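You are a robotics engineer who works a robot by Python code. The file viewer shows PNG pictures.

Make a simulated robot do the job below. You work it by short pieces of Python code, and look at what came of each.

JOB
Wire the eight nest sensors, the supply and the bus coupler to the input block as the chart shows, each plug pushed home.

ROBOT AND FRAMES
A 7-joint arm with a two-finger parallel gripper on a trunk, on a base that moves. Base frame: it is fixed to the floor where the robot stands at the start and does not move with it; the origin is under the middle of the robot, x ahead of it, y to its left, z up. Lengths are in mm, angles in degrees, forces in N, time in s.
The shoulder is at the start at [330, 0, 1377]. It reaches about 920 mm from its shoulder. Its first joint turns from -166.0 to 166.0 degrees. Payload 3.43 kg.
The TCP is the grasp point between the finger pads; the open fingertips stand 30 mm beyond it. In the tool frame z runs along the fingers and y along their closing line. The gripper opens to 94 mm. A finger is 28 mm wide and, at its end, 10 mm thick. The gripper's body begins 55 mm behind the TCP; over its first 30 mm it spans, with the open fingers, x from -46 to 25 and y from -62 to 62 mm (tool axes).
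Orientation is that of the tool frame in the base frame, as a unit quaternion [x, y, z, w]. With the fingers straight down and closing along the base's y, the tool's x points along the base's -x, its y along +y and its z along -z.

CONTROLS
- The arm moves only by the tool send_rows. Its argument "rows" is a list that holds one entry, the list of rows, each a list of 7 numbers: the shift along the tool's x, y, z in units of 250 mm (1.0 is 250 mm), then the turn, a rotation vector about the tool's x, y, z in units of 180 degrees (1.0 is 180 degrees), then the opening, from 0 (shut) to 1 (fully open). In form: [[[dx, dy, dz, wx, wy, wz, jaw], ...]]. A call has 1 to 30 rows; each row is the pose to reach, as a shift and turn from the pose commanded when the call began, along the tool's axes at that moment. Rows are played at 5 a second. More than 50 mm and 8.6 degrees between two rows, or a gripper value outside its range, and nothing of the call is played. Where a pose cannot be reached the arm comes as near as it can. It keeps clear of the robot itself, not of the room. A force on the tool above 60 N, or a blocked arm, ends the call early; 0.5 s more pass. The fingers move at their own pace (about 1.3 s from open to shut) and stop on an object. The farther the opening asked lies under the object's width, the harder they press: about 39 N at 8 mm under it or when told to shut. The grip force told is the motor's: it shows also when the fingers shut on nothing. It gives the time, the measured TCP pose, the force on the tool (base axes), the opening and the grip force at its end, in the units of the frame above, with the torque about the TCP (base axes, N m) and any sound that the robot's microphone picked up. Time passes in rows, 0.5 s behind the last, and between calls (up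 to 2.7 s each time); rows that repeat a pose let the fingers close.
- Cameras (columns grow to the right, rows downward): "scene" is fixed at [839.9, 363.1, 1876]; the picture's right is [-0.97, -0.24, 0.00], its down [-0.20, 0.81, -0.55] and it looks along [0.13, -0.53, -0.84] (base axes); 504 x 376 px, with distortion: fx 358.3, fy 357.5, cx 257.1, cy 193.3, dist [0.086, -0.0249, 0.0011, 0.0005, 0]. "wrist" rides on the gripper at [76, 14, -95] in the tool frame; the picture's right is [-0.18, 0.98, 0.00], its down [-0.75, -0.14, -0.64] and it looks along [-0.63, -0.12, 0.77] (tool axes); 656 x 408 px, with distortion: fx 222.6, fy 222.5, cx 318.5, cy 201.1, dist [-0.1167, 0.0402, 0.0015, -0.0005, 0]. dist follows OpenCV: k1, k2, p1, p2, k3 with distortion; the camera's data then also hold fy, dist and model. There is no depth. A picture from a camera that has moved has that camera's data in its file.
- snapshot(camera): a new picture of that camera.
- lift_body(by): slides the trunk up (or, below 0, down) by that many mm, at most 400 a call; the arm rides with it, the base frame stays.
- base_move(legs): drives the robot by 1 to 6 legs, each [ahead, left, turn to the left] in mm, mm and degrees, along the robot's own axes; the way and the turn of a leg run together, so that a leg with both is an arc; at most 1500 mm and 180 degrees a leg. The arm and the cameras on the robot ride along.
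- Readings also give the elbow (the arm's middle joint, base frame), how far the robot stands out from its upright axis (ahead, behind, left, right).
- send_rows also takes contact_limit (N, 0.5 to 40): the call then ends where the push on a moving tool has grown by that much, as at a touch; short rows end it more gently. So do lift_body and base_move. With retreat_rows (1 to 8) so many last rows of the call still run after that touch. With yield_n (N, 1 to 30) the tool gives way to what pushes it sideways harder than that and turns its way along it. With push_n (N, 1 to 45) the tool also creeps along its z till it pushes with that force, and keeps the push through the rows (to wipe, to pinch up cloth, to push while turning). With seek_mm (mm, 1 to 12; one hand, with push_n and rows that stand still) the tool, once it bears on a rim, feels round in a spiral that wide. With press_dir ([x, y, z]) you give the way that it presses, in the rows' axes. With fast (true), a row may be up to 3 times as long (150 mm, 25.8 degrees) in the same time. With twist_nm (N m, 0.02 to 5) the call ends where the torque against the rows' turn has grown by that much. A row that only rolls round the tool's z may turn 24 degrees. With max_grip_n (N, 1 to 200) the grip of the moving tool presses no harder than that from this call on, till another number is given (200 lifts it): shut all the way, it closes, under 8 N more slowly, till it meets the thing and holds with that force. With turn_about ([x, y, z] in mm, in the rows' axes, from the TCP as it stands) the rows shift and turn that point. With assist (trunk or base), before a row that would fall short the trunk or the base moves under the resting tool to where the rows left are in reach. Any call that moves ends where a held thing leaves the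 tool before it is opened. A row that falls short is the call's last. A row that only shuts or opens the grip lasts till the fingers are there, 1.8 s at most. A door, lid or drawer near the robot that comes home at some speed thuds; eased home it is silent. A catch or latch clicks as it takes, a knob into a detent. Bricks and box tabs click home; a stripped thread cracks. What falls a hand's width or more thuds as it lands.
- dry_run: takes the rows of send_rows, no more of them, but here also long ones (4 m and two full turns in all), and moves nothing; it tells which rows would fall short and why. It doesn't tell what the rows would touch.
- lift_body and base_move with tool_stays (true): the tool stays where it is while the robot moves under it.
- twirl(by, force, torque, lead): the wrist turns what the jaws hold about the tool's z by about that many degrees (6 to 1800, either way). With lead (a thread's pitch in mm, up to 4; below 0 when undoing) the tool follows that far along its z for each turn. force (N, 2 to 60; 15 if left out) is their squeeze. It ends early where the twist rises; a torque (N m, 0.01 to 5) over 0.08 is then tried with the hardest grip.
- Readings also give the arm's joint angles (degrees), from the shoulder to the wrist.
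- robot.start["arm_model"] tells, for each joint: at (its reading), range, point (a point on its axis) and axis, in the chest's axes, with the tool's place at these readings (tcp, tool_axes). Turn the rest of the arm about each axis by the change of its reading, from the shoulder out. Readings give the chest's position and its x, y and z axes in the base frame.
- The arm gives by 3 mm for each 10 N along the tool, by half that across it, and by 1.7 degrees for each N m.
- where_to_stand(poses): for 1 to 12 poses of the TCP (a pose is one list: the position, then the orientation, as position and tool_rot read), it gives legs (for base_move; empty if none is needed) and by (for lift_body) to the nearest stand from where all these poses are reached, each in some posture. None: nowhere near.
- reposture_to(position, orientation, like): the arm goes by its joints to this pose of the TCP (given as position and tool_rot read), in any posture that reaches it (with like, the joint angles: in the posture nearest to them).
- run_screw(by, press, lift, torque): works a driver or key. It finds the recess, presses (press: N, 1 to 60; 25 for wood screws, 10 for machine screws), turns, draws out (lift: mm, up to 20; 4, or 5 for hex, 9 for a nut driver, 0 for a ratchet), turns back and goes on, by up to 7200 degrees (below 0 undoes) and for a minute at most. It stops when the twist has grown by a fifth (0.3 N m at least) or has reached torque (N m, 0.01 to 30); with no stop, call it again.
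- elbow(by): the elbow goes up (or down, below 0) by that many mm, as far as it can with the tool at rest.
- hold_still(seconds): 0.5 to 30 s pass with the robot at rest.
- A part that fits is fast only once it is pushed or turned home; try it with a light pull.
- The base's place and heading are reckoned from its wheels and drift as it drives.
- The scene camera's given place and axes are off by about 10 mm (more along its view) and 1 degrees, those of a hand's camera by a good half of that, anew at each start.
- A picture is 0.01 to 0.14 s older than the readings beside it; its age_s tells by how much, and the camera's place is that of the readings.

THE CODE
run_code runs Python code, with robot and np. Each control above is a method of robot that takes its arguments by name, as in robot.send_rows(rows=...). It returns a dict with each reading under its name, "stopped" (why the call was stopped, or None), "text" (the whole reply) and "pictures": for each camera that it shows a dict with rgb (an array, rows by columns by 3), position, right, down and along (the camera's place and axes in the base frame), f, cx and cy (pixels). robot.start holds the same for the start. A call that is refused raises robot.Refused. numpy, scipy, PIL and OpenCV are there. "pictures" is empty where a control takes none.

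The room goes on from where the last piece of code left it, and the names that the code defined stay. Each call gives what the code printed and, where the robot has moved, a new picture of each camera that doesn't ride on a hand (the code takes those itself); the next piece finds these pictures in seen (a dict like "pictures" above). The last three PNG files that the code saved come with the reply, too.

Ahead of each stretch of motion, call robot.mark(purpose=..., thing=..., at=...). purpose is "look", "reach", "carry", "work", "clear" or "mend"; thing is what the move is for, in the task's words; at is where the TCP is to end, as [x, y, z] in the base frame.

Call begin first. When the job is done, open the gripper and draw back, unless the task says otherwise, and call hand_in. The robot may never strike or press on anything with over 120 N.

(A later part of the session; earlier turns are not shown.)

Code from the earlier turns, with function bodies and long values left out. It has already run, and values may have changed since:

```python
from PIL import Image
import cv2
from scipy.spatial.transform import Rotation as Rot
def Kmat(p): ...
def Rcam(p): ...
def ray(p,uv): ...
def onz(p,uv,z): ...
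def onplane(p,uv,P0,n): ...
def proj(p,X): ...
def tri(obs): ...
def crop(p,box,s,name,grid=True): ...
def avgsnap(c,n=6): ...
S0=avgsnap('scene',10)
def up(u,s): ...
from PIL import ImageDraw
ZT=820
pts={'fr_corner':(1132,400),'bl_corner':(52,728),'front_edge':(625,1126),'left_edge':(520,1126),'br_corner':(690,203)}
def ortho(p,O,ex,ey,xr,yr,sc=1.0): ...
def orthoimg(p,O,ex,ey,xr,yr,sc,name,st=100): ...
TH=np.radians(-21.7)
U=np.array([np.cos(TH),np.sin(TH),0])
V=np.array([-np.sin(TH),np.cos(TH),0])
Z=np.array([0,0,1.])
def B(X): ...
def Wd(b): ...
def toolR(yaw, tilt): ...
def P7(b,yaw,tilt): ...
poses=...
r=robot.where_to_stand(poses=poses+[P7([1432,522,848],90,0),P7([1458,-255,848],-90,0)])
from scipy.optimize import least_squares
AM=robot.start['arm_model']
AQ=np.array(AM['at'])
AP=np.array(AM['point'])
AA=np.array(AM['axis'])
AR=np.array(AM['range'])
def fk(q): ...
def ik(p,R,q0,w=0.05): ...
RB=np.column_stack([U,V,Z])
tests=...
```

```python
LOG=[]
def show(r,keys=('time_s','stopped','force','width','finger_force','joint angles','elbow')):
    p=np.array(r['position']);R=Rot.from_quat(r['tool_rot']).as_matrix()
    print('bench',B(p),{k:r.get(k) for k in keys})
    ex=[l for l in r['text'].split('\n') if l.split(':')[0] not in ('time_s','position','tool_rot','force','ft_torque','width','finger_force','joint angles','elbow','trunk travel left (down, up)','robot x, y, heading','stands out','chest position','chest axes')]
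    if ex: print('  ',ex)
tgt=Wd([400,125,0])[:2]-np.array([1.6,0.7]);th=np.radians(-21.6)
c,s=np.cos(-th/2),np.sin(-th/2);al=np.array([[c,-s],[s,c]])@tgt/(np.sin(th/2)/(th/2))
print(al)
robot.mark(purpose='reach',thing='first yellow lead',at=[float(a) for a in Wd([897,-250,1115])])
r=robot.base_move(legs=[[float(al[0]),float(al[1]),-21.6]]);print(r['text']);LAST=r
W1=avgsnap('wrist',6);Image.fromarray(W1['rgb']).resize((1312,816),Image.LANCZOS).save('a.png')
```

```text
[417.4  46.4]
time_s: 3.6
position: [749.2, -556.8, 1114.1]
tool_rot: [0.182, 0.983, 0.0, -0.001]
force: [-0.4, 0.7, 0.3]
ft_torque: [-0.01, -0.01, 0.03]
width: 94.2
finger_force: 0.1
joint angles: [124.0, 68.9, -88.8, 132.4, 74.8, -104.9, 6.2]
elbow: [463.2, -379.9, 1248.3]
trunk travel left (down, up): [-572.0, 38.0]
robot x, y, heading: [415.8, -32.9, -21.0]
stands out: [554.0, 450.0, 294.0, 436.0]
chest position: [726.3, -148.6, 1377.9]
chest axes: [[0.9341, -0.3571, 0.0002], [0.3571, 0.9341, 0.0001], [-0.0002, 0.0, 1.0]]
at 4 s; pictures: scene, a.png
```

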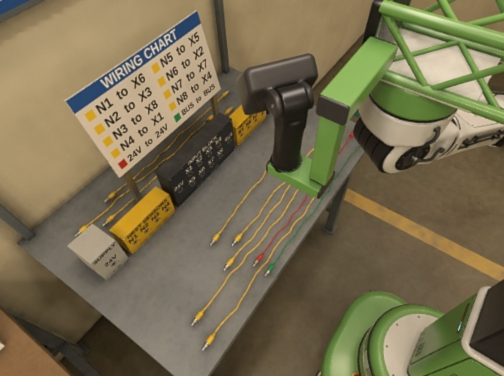

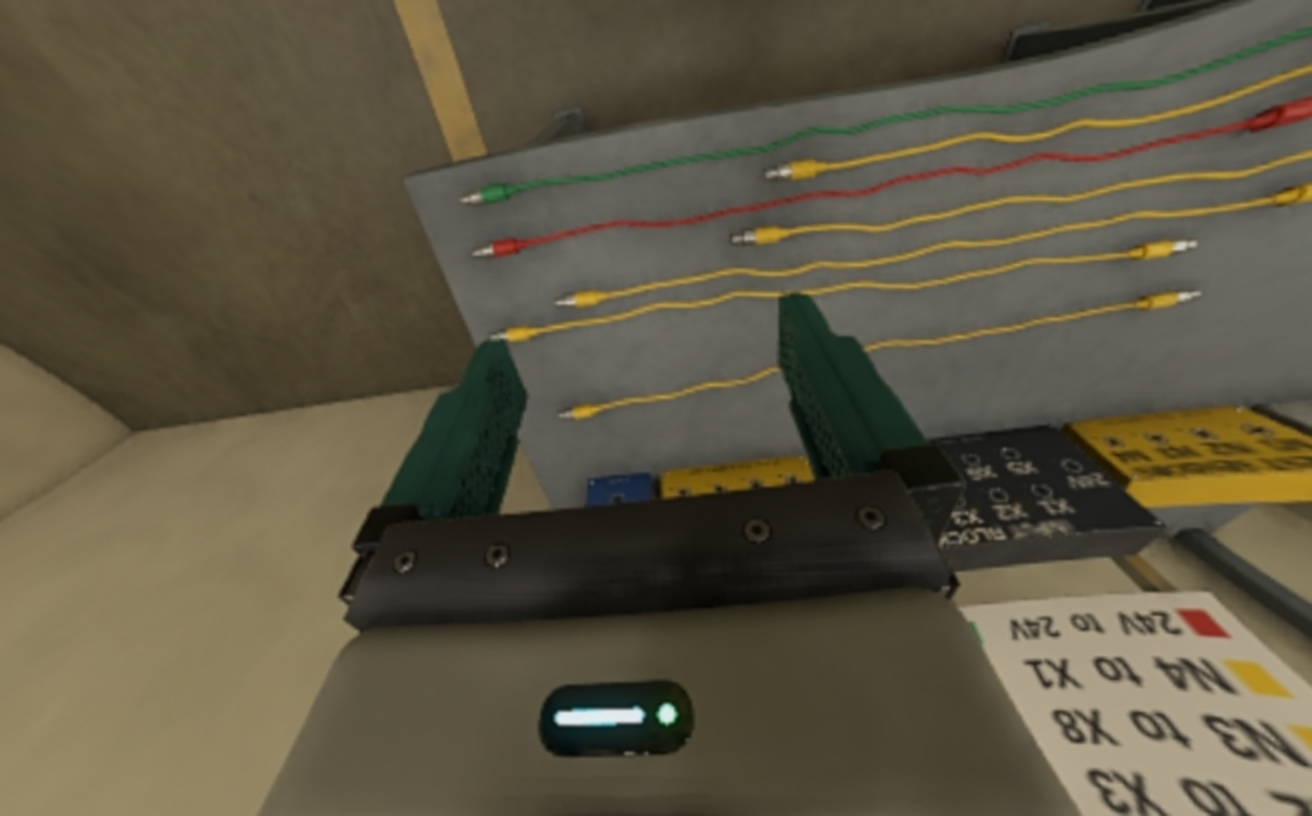

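```python
from scipy.spatial.transform import Slerp
from scipy.interpolate import PchipInterpolator
def cur(r=None):
    r=r or LAST
    return np.array(r['position'],float),Rot.from_quat(r['tool_rot']).as_matrix()
def snap(n=4):
    rs=[robot.snapshot(camera='wrist') for i in range(n)]
    p=dict(rs[-1]['pictures']['wrist']);p['rgb']=np.round(np.mean([q['pictures']['wrist']['rgb'].astype(float) for q in rs],0)).astype(np.uint8)
    p['tp'],p['tR']=cur();p['w']=LAST['width'];LOG.append(p);return p
def yawtilt(R):
    y=R[:,1];d=np.cross(y,Z);d/=np.linalg.norm(d)
    return np.degrees(np.arctan2(d@V,d@U)),np.degrees(np.arctan2(R[:,2]@d,-R[2,2]))
def mkrows(poses,ref):
    p0,R0=ref
    return [[float(a) for a in list(R0.T@(p-p0)/250)+list(Rot.from_matrix(R0.T@R).as_rotvec()/np.pi)+[min(1,max(0,w/94.2))]] for p,R,w in poses]
def path(wps,step=40,astep=7.5,start=None,ease=True):
    # wps: [u,v,z,yaw,tilt,width] in bench frame, smooth curve through them
    p0,R0=cur();y0,t0=yawtilt(R0)
    s0=np.r_[B(p0),y0,t0,JAW] if start is None else np.array(start,float)
    A=np.vstack([s0]+[np.array(w,float) for w in wps])
    cost=lambda D:np.maximum(np.linalg.norm(D[:,:3],axis=1)/step,np.linalg.norm(D[:,3:5],axis=1)/astep)
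    k=np.r_[0,np.cumsum(np.maximum(cost(np.diff(A,axis=0)),1e-3))]
    f=PchipInterpolator(k,A);kk=np.linspace(0,k[-1],600);D=f(kk)
    s=np.r_[0,np.cumsum(cost(np.diff(D,axis=0))+1e-9)]
    L=s[-1]
    if ease and L>2.5:
        n=int(np.ceil(L+1));wts=np.ones(n);wts[0]=wts[-1]=0.5
    else:
        n=max(1,int(np.ceil(L)));wts=np.ones(n)
    ss=np.cumsum(wts)/wts.sum()*L
    Q=f(np.interp(ss,s,kk))
    return [(Wd(q[:3]),toolR(q[3],q[4]),q[5]) for q in Q]
def play(poses,dry=False,**kw):
    global LAST,JAW
    if dry: 
        r=robot.dry_run(rows=[mkrows(poses[:30],cur())]);print(len(poses),r['text']);return r
    while poses:
        n=len(poses) if len(poses)<=30 else (len(poses)+1)//2 if len(poses)<=60 else 30
        r=robot.send_rows(rows=[mkrows(poses[:n],cur())],**kw);LAST=r;JAW=poses[n-1][2];poses=poses[n:]
        if r['stopped']: break
    show(r);return r
def mark(pu,th,b): robot.mark(purpose=pu,thing=th,at=[float(a) for a in Wd(b[:3])])
def view(p,name='a.png',s=2): Image.fromarray(p['rgb'][::-1,::-1]).resize((656*s,408*s),Image.BICUBIC).save(name)
JAW=94.2
W1['tp'],W1['tR']=cur();W1['w']=94.2;LOG.append(W1)
print(B(cur()[0]),yawtilt(cur()[1]))
wp=[[1090,-110,960,0,30,70]]
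ps=path(wp);play(ps,dry=True)
```

```text
[ 902.  -240.3 1114.1] (np.float64(0.7212409043341372), np.float64(-0.11270963796225321))
8 every row is in reach
at 4 s; pictures: scene
```

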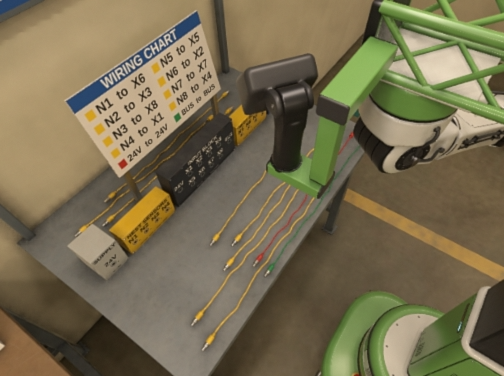

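```python
mark('reach','first yellow lead, left plug',[1050,290,880])
play(path([[1070,-110,975,0,30,94.2]]))
W2=snap(6);view(W2)
```

```text
bench [1069.5 -111.   977.1] {'time_s': 5.7, 'stopped': None, 'force': [-0.4, 0.8, 0.8], 'width': 94.2, 'finger_force': 0.1, 'joint angles': [122.4, 42.8, -114.9, 129.5, 33.5, -74.9, 11.9], 'elbow': [555.8, -322.4, 1094.6]}
   ["joints allow a turn about the tool's z of: [190.0, -260.0]"]
at 6 s; pictures: scene, a.png
```

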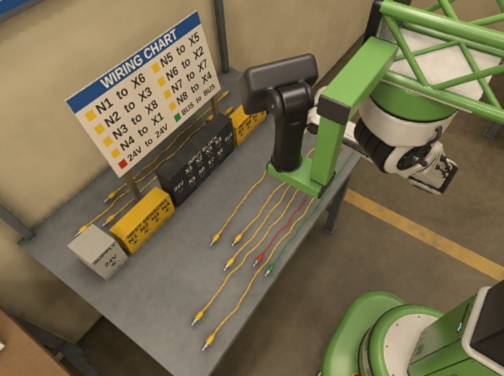

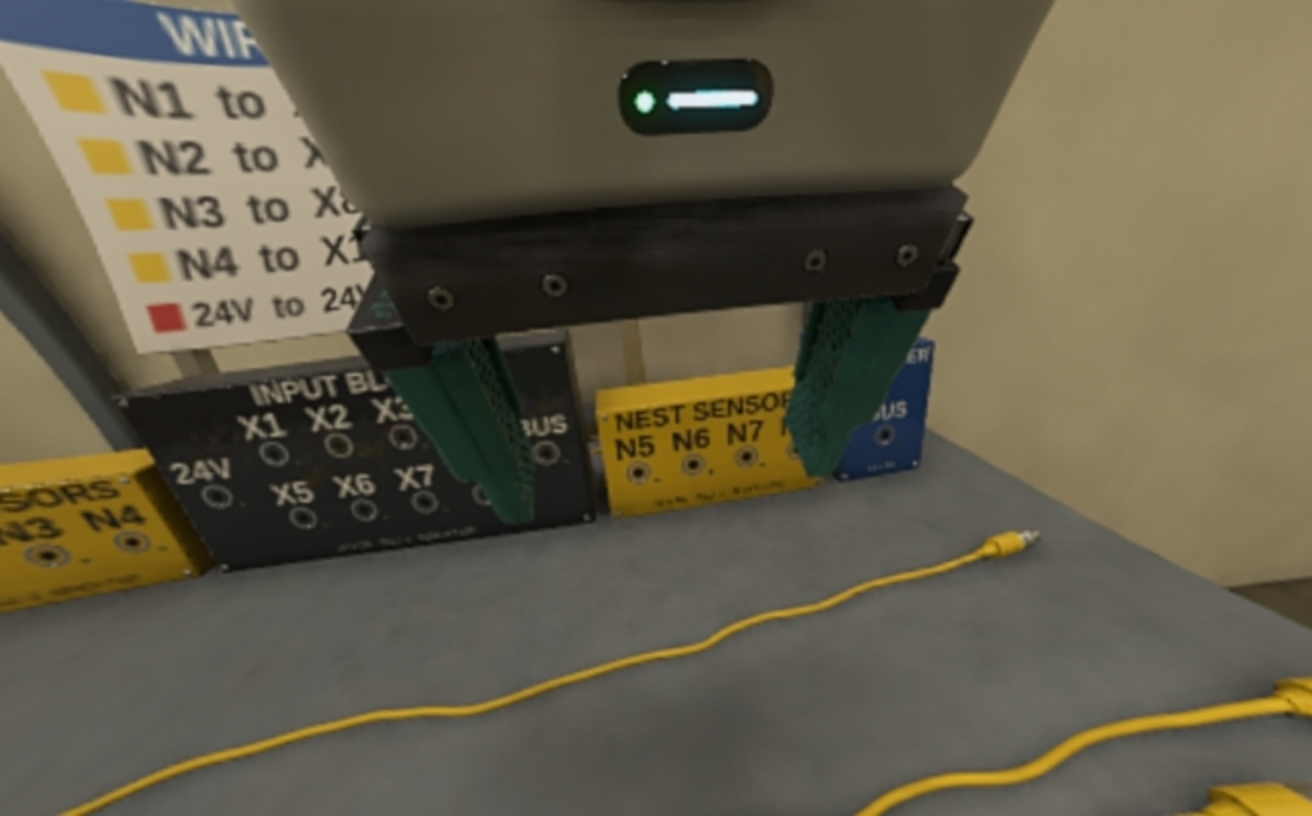

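```python
play(path([[1070,165,940,18,30,94.2]]))
W3=snap(6);view(W3)
```

```text
bench [1071.9  164.5  937.6] {'time_s': 7.8, 'stopped': None, 'force': [0.2, -1.0, 0.8], 'width': 94.2, 'finger_force': 0.0, 'joint angles': [108.7, 33.5, -144.2, 133.5, 5.4, -77.8, 28.0], 'elbow': [627.2, -297.3, 1050.2]}
   ["joints allow a turn about the tool's z of: [150.0, -250.0]"]
at 8 s; pictures: scene, a.png
```

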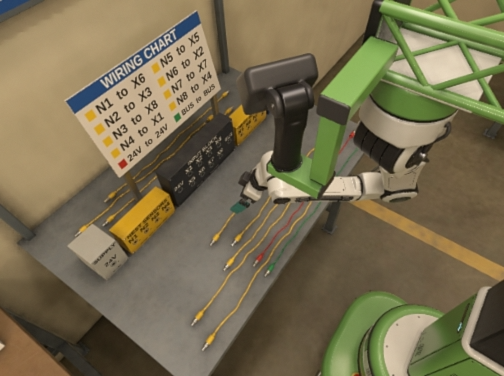

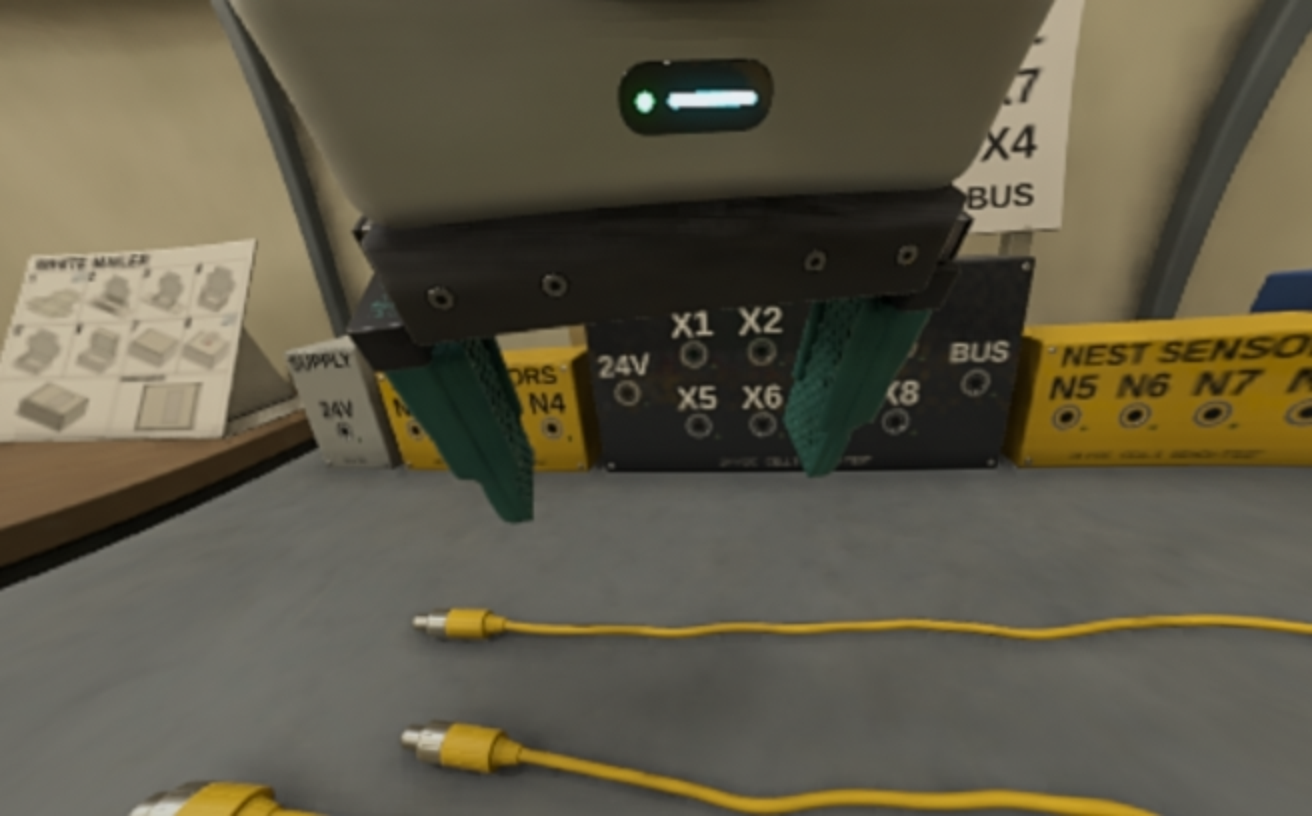

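```python
def zoom(p,box,s,name):
    # box and labels in the flipped (upright) picture
    return crop(np.ascontiguousarray(p['rgb'][::-1,::-1]),box,s,name)
def F(u,v): return (655-u,407-v)
def F2(u,v): return F(*up((u,v),2))
zoom(W3,(185,290,285,400),10,'a.png');zoom(W3,(290,140,400,245),10,'b.png')
obs={'X1':[(W1,up((1043,491),2)),(W2,F2(274,454)),(W3,F2(694,354))],
'X2':[(W1,up((998,496),2)),(W2,F2(339,445)),(W3,F2(762,351))],
'X5':[(W1,up((1010,454),2)),(W2,F2(303,517)),(W3,F2(699,425))],
'X6':[(W1,up((972,460),2)),(W2,F2(364,510)),(W3,F2(763,424))],
'24':[(W1,up((1073,466),2)),(W2,F2(216,496)),(W3,F2(628,392))],
'BUS':[(W2,F2(546,453)),(W3,F2(975,383))],
'N4':[(W1,up((1113,441),2)),(W2,F2(132,542)),(W3,F2(552,428))],
'N5':[(W2,F2(638,472)),(W3,F2(1066,417))],
'N6':[(W2,F2(693,464)),(W3,F2(1134,415))],
'N7':[(W2,F2(746,456)),(W3,F2(1213,413))],
'L1tip':[(W1,up((1200,295),2)),(W3,F2(413,622))],
'L2tip':[(W1,up((1197,244),2)),(W3,F2(402,738))],
'L1rtip':[(W1,up((559,415),2)),(W2,F2(1039,536))]}
for k,o in obs.items():
    X,e=tri(o);print(k,B(X),np.array(e))
for p in LOG:
    print(p['tR'].T@(p['position']-p['tp']),np.round(Rcam(p)@p['tR'],4).tolist(),yawtilt(p['tR']))
r=robot.snapshot(camera='wrist');print(r['text'])
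```

```text
X1 [1301.3  186.3  900.2] [3.3 2.9 1.4]
X2 [1301.8  133.3  899.6] [3.9 3.2 1.6]
X5 [1302.6  186.7  839. ] [4.5 3.7 1.6]
X6 [1303.   134.5  838.7] [2.7 2.5 0.8]
24 [1299.9  243.   871.2] [4.1 3.3 1.8]
BUS [1305.2  -29.1  868. ] [1.2 1.2]
N4 [1300.1  316.3  840.5] [5.3 4.1 2.5]
N5 [1305.2 -103.4  837.2] [1.4 1.4]
N6 [1305.2 -152.6  836.9] [1.2 1.2]
N7 [1303.7 -201.   837.2] [1.2 1.2]
L1tip [1127.9  352.6  782.6] [1. 1.]
L2tip [1062.8  307.8  783.2] [0.3 0.3]
L1rtip [1166.4 -384.4  801.8] [2.2 2.2]
[ 77.3  13.1 -94.2] [[-0.1821, 0.9833, -0.0004], [-0.7524, -0.1396, -0.6437], [-0.633, -0.1169, 0.7652]] (np.float64(0.7212409043341372), np.float64(-0.11270963796225321))
[ 76.   15.1 -93.7] [[-0.1848, 0.9828, 0.0001], [-0.7529, -0.1415, -0.6427], [-0.6316, -0.1189, 0.7661]] (np.float64(0.21982934419307593), np.float64(29.85557968750802))
[ 76.2  15.9 -93.6] [[-0.1829, 0.9831, 0.0018], [-0.7532, -0.1389, -0.643], [-0.6319, -0.119, 0.7659]] (np.float64(17.778604802103168), np.float64(30.04807081294222))
taken
at 8 s; pictures: a.png, b.png
```

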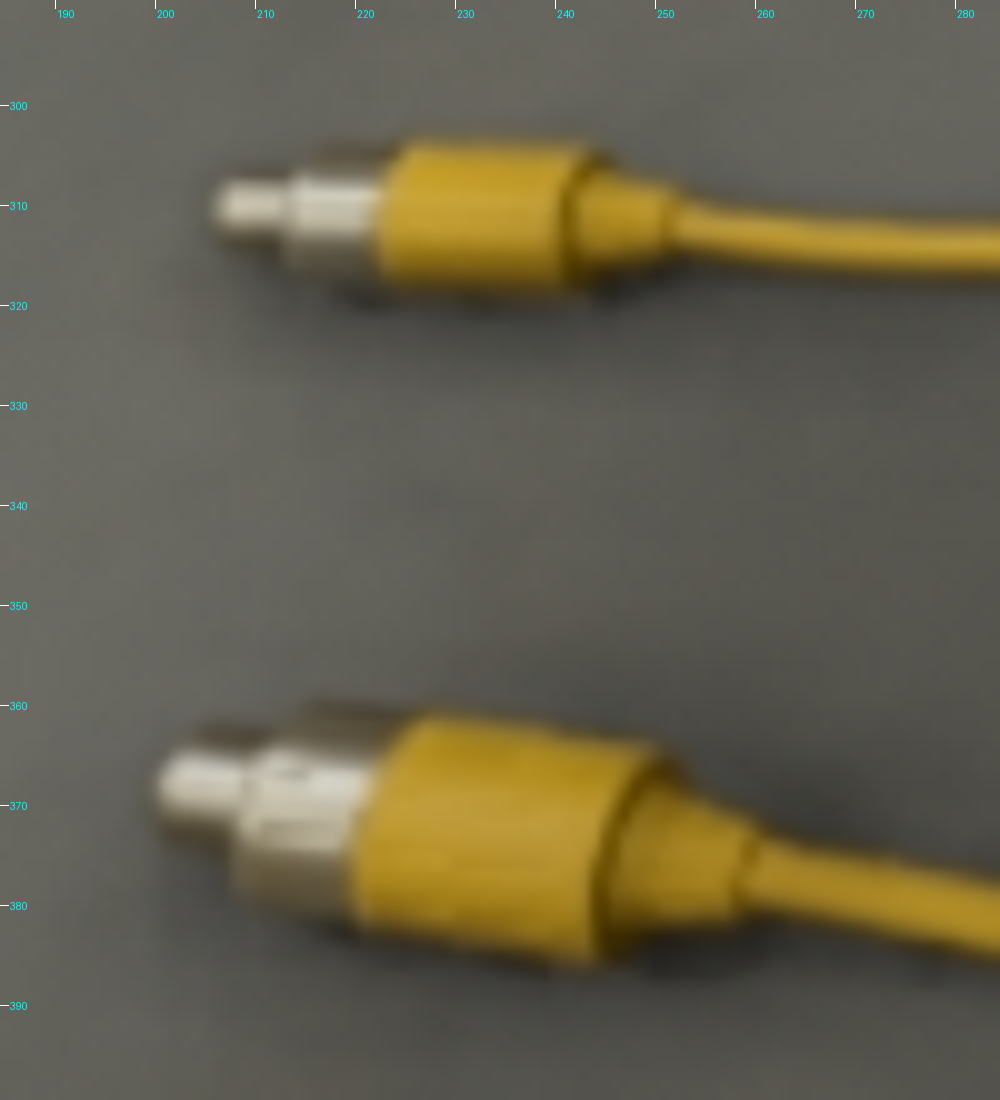

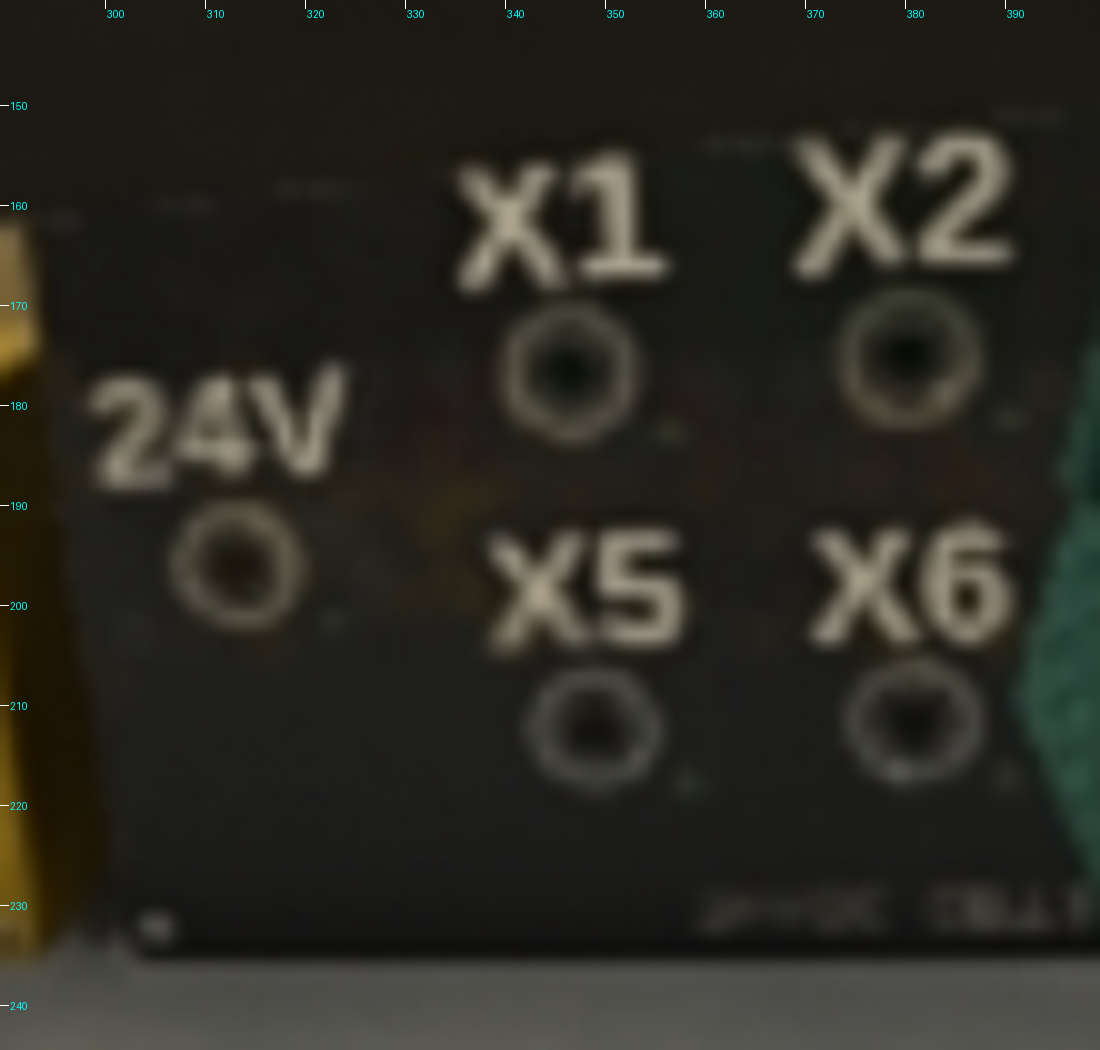

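```python
CH=[]  # chain of commanded steps
def Tm(p,R): T=np.eye(4);T[:3,:3]=R;T[:3,3]=p;return T
# rebuild the commanded chain so far: measured poses and the steps asked for
M=[Tm(p['tp'],p['tR']) for p in LOG]
steps=[np.linalg.inv(M[0])@Tm(Wd([1070,-110,975]),toolR(0,30)),np.linalg.inv(M[1])@Tm(Wd([1070,165,940]),toolR(18,30))]
def fuse(C,Mm,g):
    p=C[:3,3]+g*(Mm[:3,3]-C[:3,3]);R=Rot.from_rotvec(g*Rot.from_matrix(Mm[:3,:3]@C[:3,:3].T).as_rotvec()).as_matrix()@C[:3,:3]
    return Tm(p,R)
CMD=M[0].copy();NF=1
for s,m in zip(steps,M[1:]):
    CMD=CMD@s;print(B(m[:3,3]-CMD[:3,3]),np.degrees(Rot.from_matrix(m[:3,:3]@CMD[:3,:3].T).as_rotvec())*10);NF+=1;CMD=fuse(CMD,m,1/NF)
def cmd(): return CMD[:3,3].copy(),CMD[:3,:3].copy()
def bcmd():
    p,R=cmd();return np.r_[B(p),yawtilt(R),JAW]
def play(poses,dry=False,free=True,**kw):
    global LAST,JAW,CMD,NF
    if dry:
        r=robot.dry_run(rows=[mkrows(poses[:30],cmd())]);print(len(poses),r['text']);return r
    while poses:
        n=len(poses) if len(poses)<=30 else (len(poses)+1)//2 if len(poses)<=60 else 30
        r=robot.send_rows(rows=[mkrows(poses[:n],cmd())],**kw);LAST=r;JAW=poses[n-1][2]
        CMD=Tm(*poses[n-1][:2]);poses=poses[n:];m=Tm(*cur())
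        d=B(m[:3,3]-CMD[:3,3]);da=B(np.degrees(Rot.from_matrix(m[:3,:3]@CMD[:3,:3].T).as_rotvec()))
        print(' meas-cmd',d,np.round(da,2).tolist())
        if r['stopped'] or 'push_n' in kw or 'yield_n' in kw or np.linalg.norm(d)>8: CMD=m;NF=1
        elif free: NF=min(NF+1,8);CMD=fuse(CMD,m,1/NF)
        if r['stopped']: break
    show(r);return r
_path=path
def path(wps,**kw):
    kw.setdefault('start',bcmd());return _path(wps,**kw)
_snap=snap
def snap(n=4):
    p=_snap(n);p['cp'],p['cR']=cmd();return p
ps=path([[1112,295,875,88,30,40]]);r=play(ps,dry=True)
if 'every row' in r['text']:
    play(ps);W4=snap(6);view(W4)
```

```text
[-0.5 -1.   2.1] [0.5 1.3 2.2]
[ 1.1 -1.  -1.4] [ 0.1  0.2 -1.1]
11 every row is in reach
 meas-cmd [0.8 0.3 0.5] [-0.14, -0.24, -0.1]
bench [1112.8  295.3  875.5] {'time_s': 10.5, 'stopped': None, 'force': [-0.4, -0.6, 0.9], 'width': 39.7, 'finger_force': 0.2, 'joint angles': [61.1, 41.4, -113.8, 111.7, 51.2, -65.0, -29.4], 'elbow': [790.3, -373.6, 1089.3]}
   ["joints allow a turn about the tool's z of: [230.0, -200.0]"]
at 10 s; pictures: scene, a.png
```

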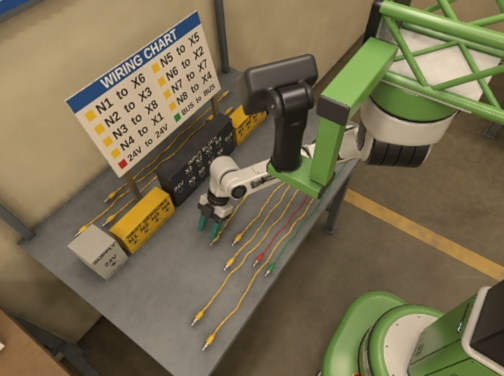

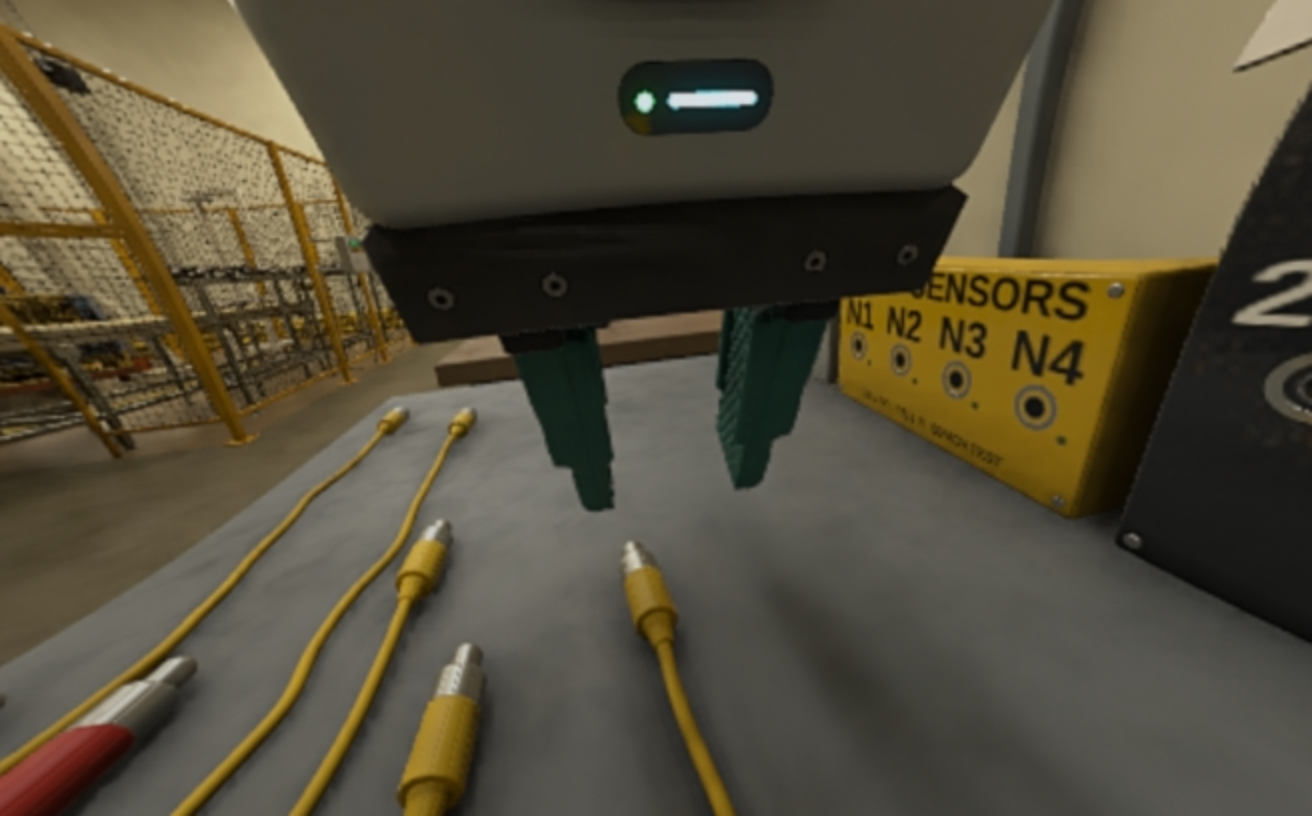

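```python
from scipy.ndimage import map_coordinates,gaussian_filter
from scipy.optimize import minimize
def symc(p,uv,rx,ry=None):
    ry=ry or rx
    g=gaussian_filter(p['rgb'].astype(float),(0.5,0.5,0))
    xs,ys=np.meshgrid(np.linspace(-1,1,21),np.linspace(-1,1,21));m=xs**2+ys**2<=1;xs=xs[m]*rx;ys=ys[m]*ry
    def f(c):
        return sum(np.mean((map_coordinates(g[...,k],[c[1]+ys,c[0]+xs],order=1)-map_coordinates(g[...,k],[c[1]-ys,c[0]-xs],order=1))**2) for k in range(3))
    uv=np.array(uv,float)
    s=minimize(f,uv,method='Nelder-Mead',options=dict(initial_simplex=[uv,uv+[.6,0],uv+[0,.6]],xatol=.02,fatol=1e-3))
    return s.x
O1=lambda u,v: tuple(up((u,v),2))
raw={0:dict(X1=(O1(1043,491),4),X2=(O1(998,496),4),X5=(O1(1010,454),3.5),X6=(O1(972,460),3.5),I24=(O1(1073,466),4),N4=(O1(1113,441),4),N3=(O1(1156,438),4),N2=(O1(1200,433),4)),
1:dict(X1=(F2(274,454),7),X2=(F2(339,445),7),X3=(F2(404,437),7),X5=(F2(303,517),7),X6=(F2(364,510),7),X7=(F2(424,502),7),I24=(F2(216,496),7),IBUS=(F2(546,453),7),N4=(F2(132,542),7),N3=(F2(47,556),7),N5=(F2(638,472),6),N6=(F2(693,464),6),N7=(F2(746,456),6),CBUS=(F2(885,435),5),sIbl=(F2(225,567),2.5),sIbr=(F2(587,517),2.5),sItr=(F2(555,349),2.5),sItl=(F2(123,401),2.5)),
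2:dict(X1=(F2(694,354),7),X2=(F2(762,351),7),X5=(F2(699,425),7),X6=(F2(763,424),7),X8=(F2(896,421),7),I24=(F2(628,392),7),IBUS=(F2(975,383),7),N4=(F2(552,428),6),N1=(F2(415,429),3.5),S24=(F2(345,431),4),N5=(F2(1066,417),7),N6=(F2(1134,415),7),N7=(F2(1213,413),7),sIbl=(F2(611,466),2.5),sIbr=(F2(990,462),2.5),sItr=(F2(1025,265),2.5),sYtr=(F2(564,367),2)),
3:dict(N4=(F2(1036,407),11),N3=(F2(956,380),8),N2=(F2(900,359),6),N1=(F2(858,346),5),sIbl=(F2(1131,540),5),sYtr=(F2(1116,290),4))}
OBS=[]
for i,d in raw.items():
    for k,(uv,r) in d.items():
        c=symc(LOG[i],uv,r);OBS.append((i,k,c,0.35))
        if np.linalg.norm(c-uv)>1: print(i,k,c-uv)
def sheet(items,name,h=14,s=5,cols=10):
    W=(2*h+1)*s;im=Image.new('RGB',(cols*W,((len(items)-1)//cols+1)*W))
    for n,(p,k,c) in enumerate(items):
        Mx=np.array([[-1/s,0,c[0]+(W-1)/2/s],[0,-1/s,c[1]+(W-1)/2/s]])
        t=Image.fromarray(cv2.warpAffine(p['rgb'],Mx,(W,W),flags=cv2.INTER_CUBIC|cv2.WARP_INVERSE_MAP));d=ImageDraw.Draw(t)
        m=(W-1)/2;d.line([m-3,m,m+3,m],fill=(255,0,255));d.line([m,m-3,m,m+3],fill=(255,0,255));d.text((2,2),k,fill=(0,255,255))
        im.paste(t,((n%cols)*W,(n//cols)*W))
    im.save(name)
sheet([(LOG[i],f'{i}{k}',c) for i,k,c,_ in OBS],'a.png')
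zoom(W4,(180,240,370,408),7,'b.png');zoom(W4,(240,140,430,270),7,'c.png')
```

```text
0 X1 [-1.  -0.5]
0 N2 [1.5 0.4]
3 sIbl [-0.9  0.5]
3 sYtr [ 0.6 -1.6]
at 10 s; pictures: a.png, b.png, c.png
```

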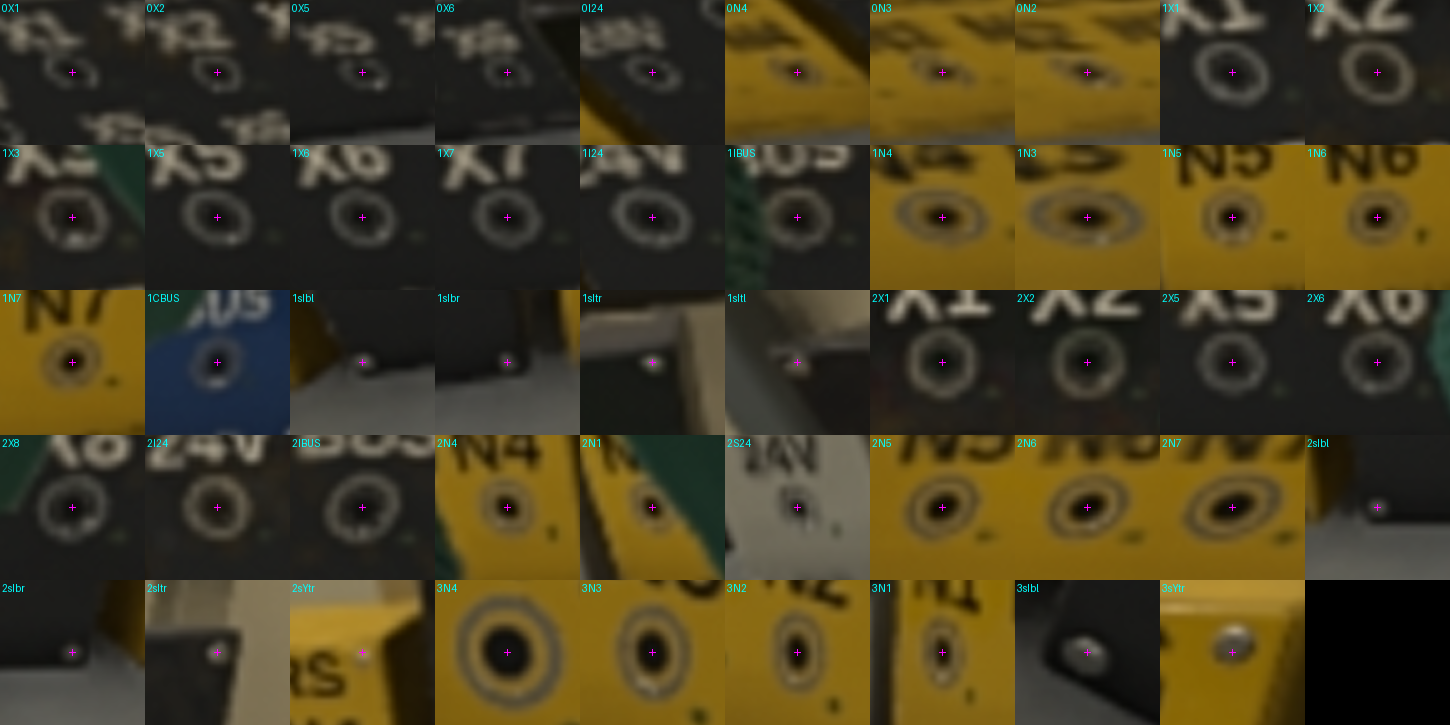

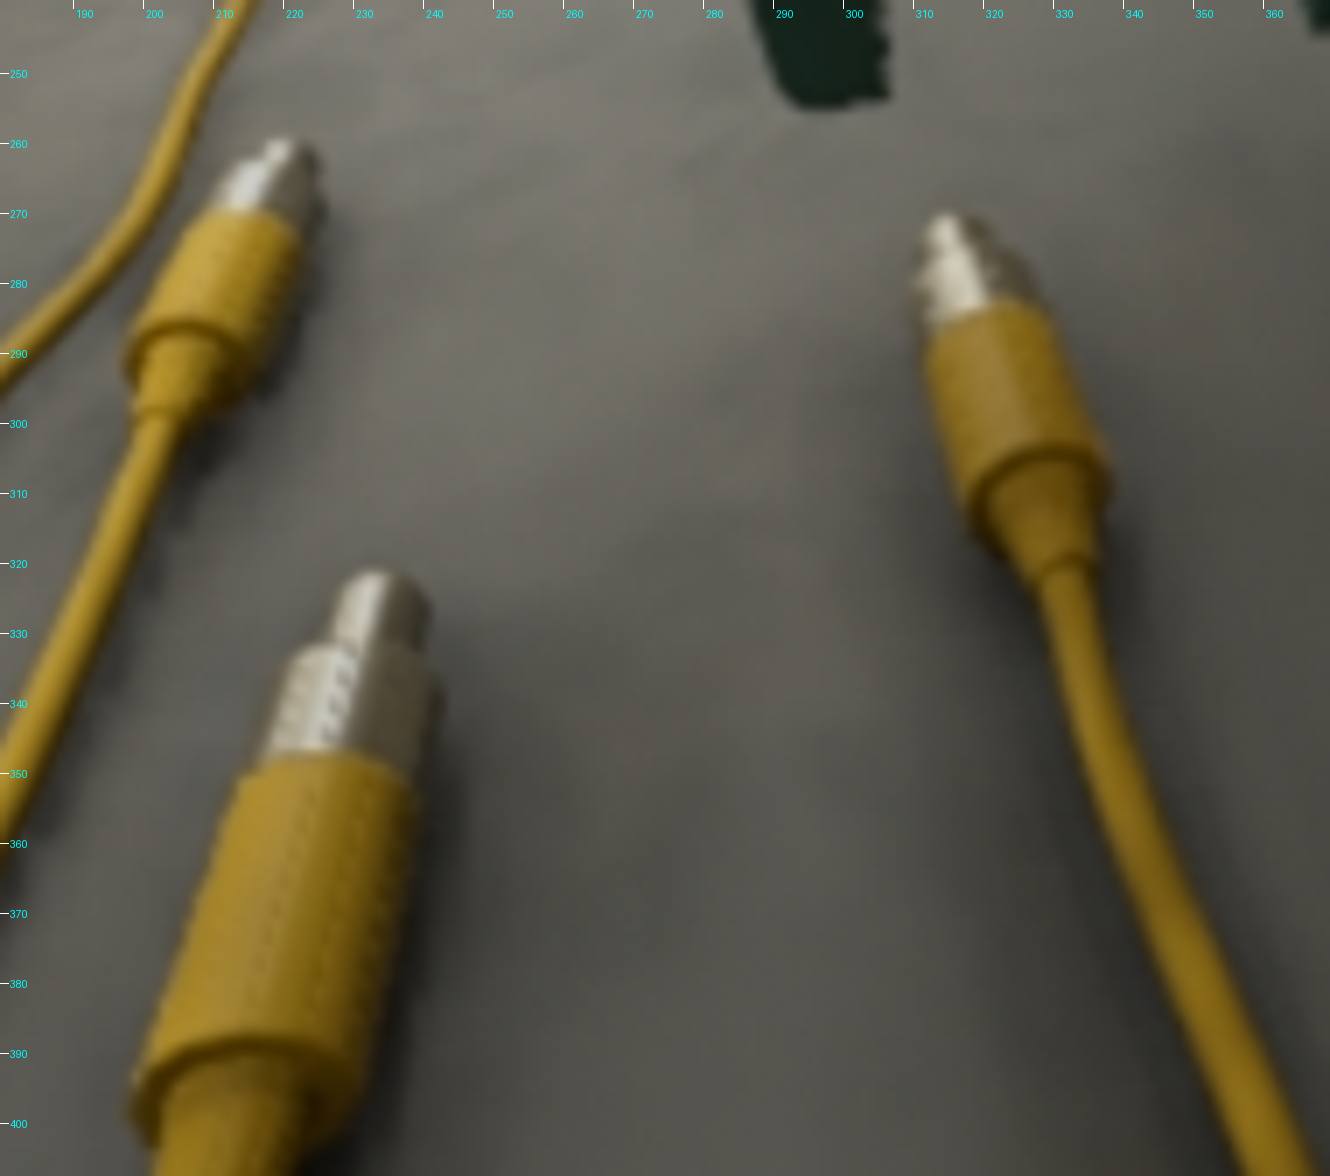

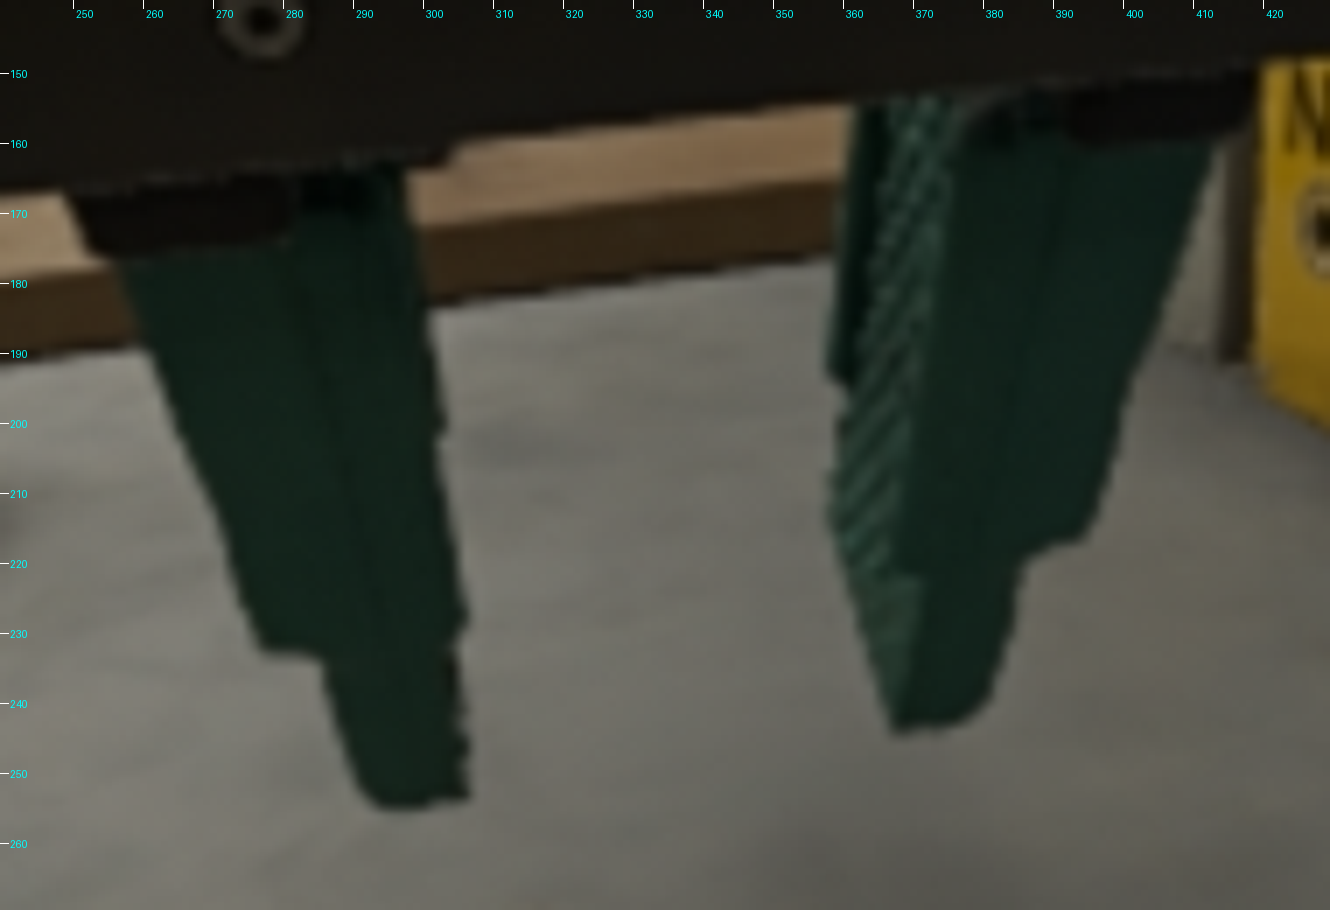

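```python
OBS=[o for o in OBS if not(o[1]=='sYtr')]
OBS=[(i,k,c,0.7 if (i==0 or k[0]=='s') else s) for i,k,c,s in OBS]
OBS+=[(3,'tL1',np.array(F(316.2,273.8)),.7),(3,'tL2',np.array(F(234.5,326)),.8),(3,'rL1',np.array(F(328,311.5)),.7),(3,'rL2',np.array(F(215.5,400)),1),
(2,'tL1',np.array(F(206.7,310)),.6),(2,'rL1',np.array(F(243.5,311.5)),.6),(2,'tL2',np.array(F(201.7,368.5)),.7),(2,'rL2',np.array(F(249,375.7)),.7),
(0,'tL1',np.array(O1(1199,295)),.8),(0,'tL2',np.array(O1(1196,244)),.8),(0,'tL1r',np.array(O1(559,415)),.7),(1,'tL1r',np.array(F2(1038,536)),.7)]
FING=[(39.7/2,F(306.3,253.7)),(-39.7/2,F(367,244.3)),(47.1,F2(532,519)),(-47.1,F2(812,476))]
HE_t0=np.array([76.3,14.3,-94.6]);HE_R0=Rot.from_matrix(np.array([Rcam(p)@p['tR'] for p in LOG])).mean().as_matrix()
KW=Kmat(W1);DW=np.array(W1['dist'])
def pix(c):
    c=np.atleast_2d(c);x=c[:,0]/c[:,2];y=c[:,1]/c[:,2];r2=x*x+y*y;k1,k2,p1,p2,k3=DW;f=1+k1*r2+k2*r2*r2
    return np.c_[KW[0,0]*(x*f+2*p1*x*y+p2*(r2+2*x*x))+KW[0,2],KW[1,1]*(y*f+p1*(r2+2*y*y)+2*p2*x*y)+KW[1,2]]
def toolpose(p):
    # mean of the TCP reading and the pose that the picture's own camera data imply
    R2=Rcam(p).T@HE_R0;t2=p['position']-R2@HE_t0
    R=Rot.from_matrix(np.array([R2,p['tR']])).mean().as_matrix();return (t2+p['tp'])/2,R
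SOCK=['S24','N1','N2','N3','N4','I24','X1','X2','X3','X4','X5','X6','X7','X8','IBUS','N5','N6','N7','N8','CBUS']
def bundle(OBS,pri=None,verbose=True):
    ims=sorted({o[0] for o in OBS});names=sorted({o[1] for o in OBS})
    TP=[toolpose(LOG[i]) for i in ims]
    X0=[]
    for k in names:
        o=[(LOG[i],c) for i,kk,c,s in OBS if kk==k]
        X0.append(B(tri(o)[0]) if len(o)>1 and k not in SOCK and k[0]!='s' else B(onplane(o[-1][0],o[-1][1],Wd([1290,0,0]),U)))
    ii=np.array([ims.index(o[0]) for o in OBS]);kk=np.array([names.index(o[1]) for o in OBS]);uv=np.array([o[2] for o in OBS]);sg=np.array([o[3] for o in OBS])
    def unpack(x): return x[:3],x[3:6],x[6:12],x[12:12+6*len(ims)].reshape(-1,6),x[12+6*len(ims):].reshape(-1,3)
    def f(x):
        dt,dr,g,dp,X=unpack(x)
        t=HE_t0+dt;R=Rot.from_rotvec(np.radians(dr)).as_matrix()@HE_R0
        Rt=Rot.from_rotvec(np.radians(dp[:,3:])).as_matrix()@np.array([a[1] for a in TP]);tt=np.array([a[0] for a in TP])+dp[:,:3]
        Xt=np.einsum('nji,nj->ni',Rt[ii],Wd(X)[kk]-tt[ii])
        e=[((pix((Xt-t)@R.T)-uv)/sg[:,None]).ravel(),dt/5,dr/0.7,(dp[:,:3]/0.9).ravel(),(dp[:,3:]/0.15).ravel()]
        e.append(((pix((np.array([[g[0],y,30] for y,_ in FING])-t)@R.T)-np.array([q for _,q in FING]))/0.8).ravel());e.append([(g[0]-10)/4])
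        for n,k in enumerate(names):
            if k in SOCK or k[0]=='s': e.append([(X[n,0]-g[1]-g[2]*X[n,1]/1000)/0.6])
            if k in('S24','CBUS','X5','X6','X7','X8') or k[0]=='N': e.append([(X[n,2]-g[3])/0.4])
            if k in('X1','X2','X3','X4'): e.append([(X[n,2]-g[4])/0.4])
            if k[0] in 'tr': e.append([(X[n,2]-g[5])/0.7])
        return np.concatenate([np.ravel(a) for a in e])
    x0=np.r_[np.zeros(6),10,1290,0,840,900,800,np.zeros(6*len(ims)),np.ravel(X0)]
    s=least_squares(f,x0,loss='soft_l1',f_scale=2);dt,dr,g,dp,X=unpack(s.x)
    sd=np.sqrt(np.diag(np.linalg.pinv(s.jac.T@s.jac)))
    if verbose:
        print('dt',dt,'dr',np.round(dr,2).tolist(),'g',g,'sd',np.round(sd[:12],2).tolist());print(np.round(dp,2).tolist())
        res=s.fun[:2*len(OBS)].reshape(-1,2);print('rms',np.sqrt((res**2).mean()),[(OBS[n][:2],res[n]) for n in np.where(np.abs(res).max(1)>2.5)[0]])
        for k,x in zip(names,X): print(k,x,end='; ')
    return dict(t=HE_t0+dt,R=Rot.from_rotvec(np.radians(dr)).as_matrix()@HE_R0,g=g,X=dict(zip(names,X)),dp=dict(zip(ims,dp)))
BA=bundle(OBS)
```

```text
dt [12.  -0.1 -4.9] dr [-0.03, 0.01, 0.49] g [  18.  1284.2   -2.8  840.1  900.1  802. ] sd [1.56, 0.53, 1.06, 0.2, 0.19, 0.13, 1.78, 2.12, 4.99, 1.74, 1.66, 1.91]
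[[0.11, -0.21, 0.02, -0.08, -0.09, -0.02], [0.0, 0.36, -0.21, 0.0, 0.03, 0.11], [-0.56, 0.2, -0.23, -0.07, 0.04, -0.01], [0.43, -0.34, 0.43, -0.0, 0.1, -0.07]]
rms 0.2370778953388687 []
CBUS [1285.2 -335.6  840.1]; I24 [1283.5  239.8  870.1]; IBUS [1284.4  -29.9  870.3]; N1 [1283.   455.8  840.1]; N2 [1283.1  408.1  840.1]; N3 [1283.2  360.5  840.1]; N4 [1283.3  312.7  840. ]; N5 [1284.5 -103.   840. ]; N6 [1284.6 -151.1  840. ]; N7 [1284.7 -199.2  840. ]; S24 [1282.7  544.2  840.1]; X1 [1283.7  182.9  900.1]; X2 [1283.8  131.1  900.1]; X3 [1284.    79.1  900.2]; X5 [1283.7  182.9  840.1]; X6 [1283.9  130.9  840.1]; X7 [1284.1   78.8  840.1]; X8 [1284.2   27.2  840.1]; rL1 [1100.7  279.8  802.3]; rL2 [1038.9  239.5  801.8]; sIbl [1283.4  263.5  802.9]; sIbr [1284.4  -52.7  802.7]; sItl [1283.5  263.4  954.7]; sItr [1284.3  -52.4  953.9]; tL1 [1097.6  323.9  801.9]; tL1r [1157.5 -386.7  801.9]; tL2 [1038.5  283.4  801.8];
at 10 s; pictures: none, as the robot has not moved
```

```python
def toolcam(he=None):
    he=he or BA;R=he['R'];return dict(position=he['t'],right=R[0],down=R[1],along=R[2],f=KW[0,0],fy=KW[1,1],cx=KW[0,2],cy=KW[1,2],dist=DW)
TC=toolcam()
for nm,q,y in [('near',F(367,244.3),-19.85),('far',F(358,213),-19.85),('nearL',F(306.3,253.7),19.85),('near94',F2(812,476),-47.1),('far94',F2(785,421),-47.1),('nearL94',F2(532,519),47.1)]:
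    print(nm,onz(TC,q,30),onplane(TC,q,[0,y,0],[0,1,0]))
p=dict(TC);p['rgb']=np.clip((W3['rgb']/255.)**0.6*255,0,255).astype(np.uint8)
orthoimg(p,[0,-47.1,0],[1,0,0],[0,0,-1],(-60,60),(-50,70),7,'a.png',10)
p2=dict(W3);p2['rgb']=p['rgb'];zoom(p2,(370,130,490,250),8,'b.png');zoom(p2,(170,150,290,270),8,'c.png')
```

```text
near [ 18.1 -19.9  30. ] [ 18.2 -19.9  29.8]
far [ -8.8 -20.2  30. ] [ -7.7 -19.9  28.5]
nearL [18.  20.6 30. ] [26.7 19.9 14.1]
near94 [ 18.  -47.6  30. ] [ 18.6 -47.1  29. ]
far94 [ -6.9 -46.4  30. ] [ -8.  -47.1  31.5]
nearL94 [17.8 46.8 30. ] [17.2 47.1 31.1]
at 10 s; pictures: a.png, b.png, c.png
```

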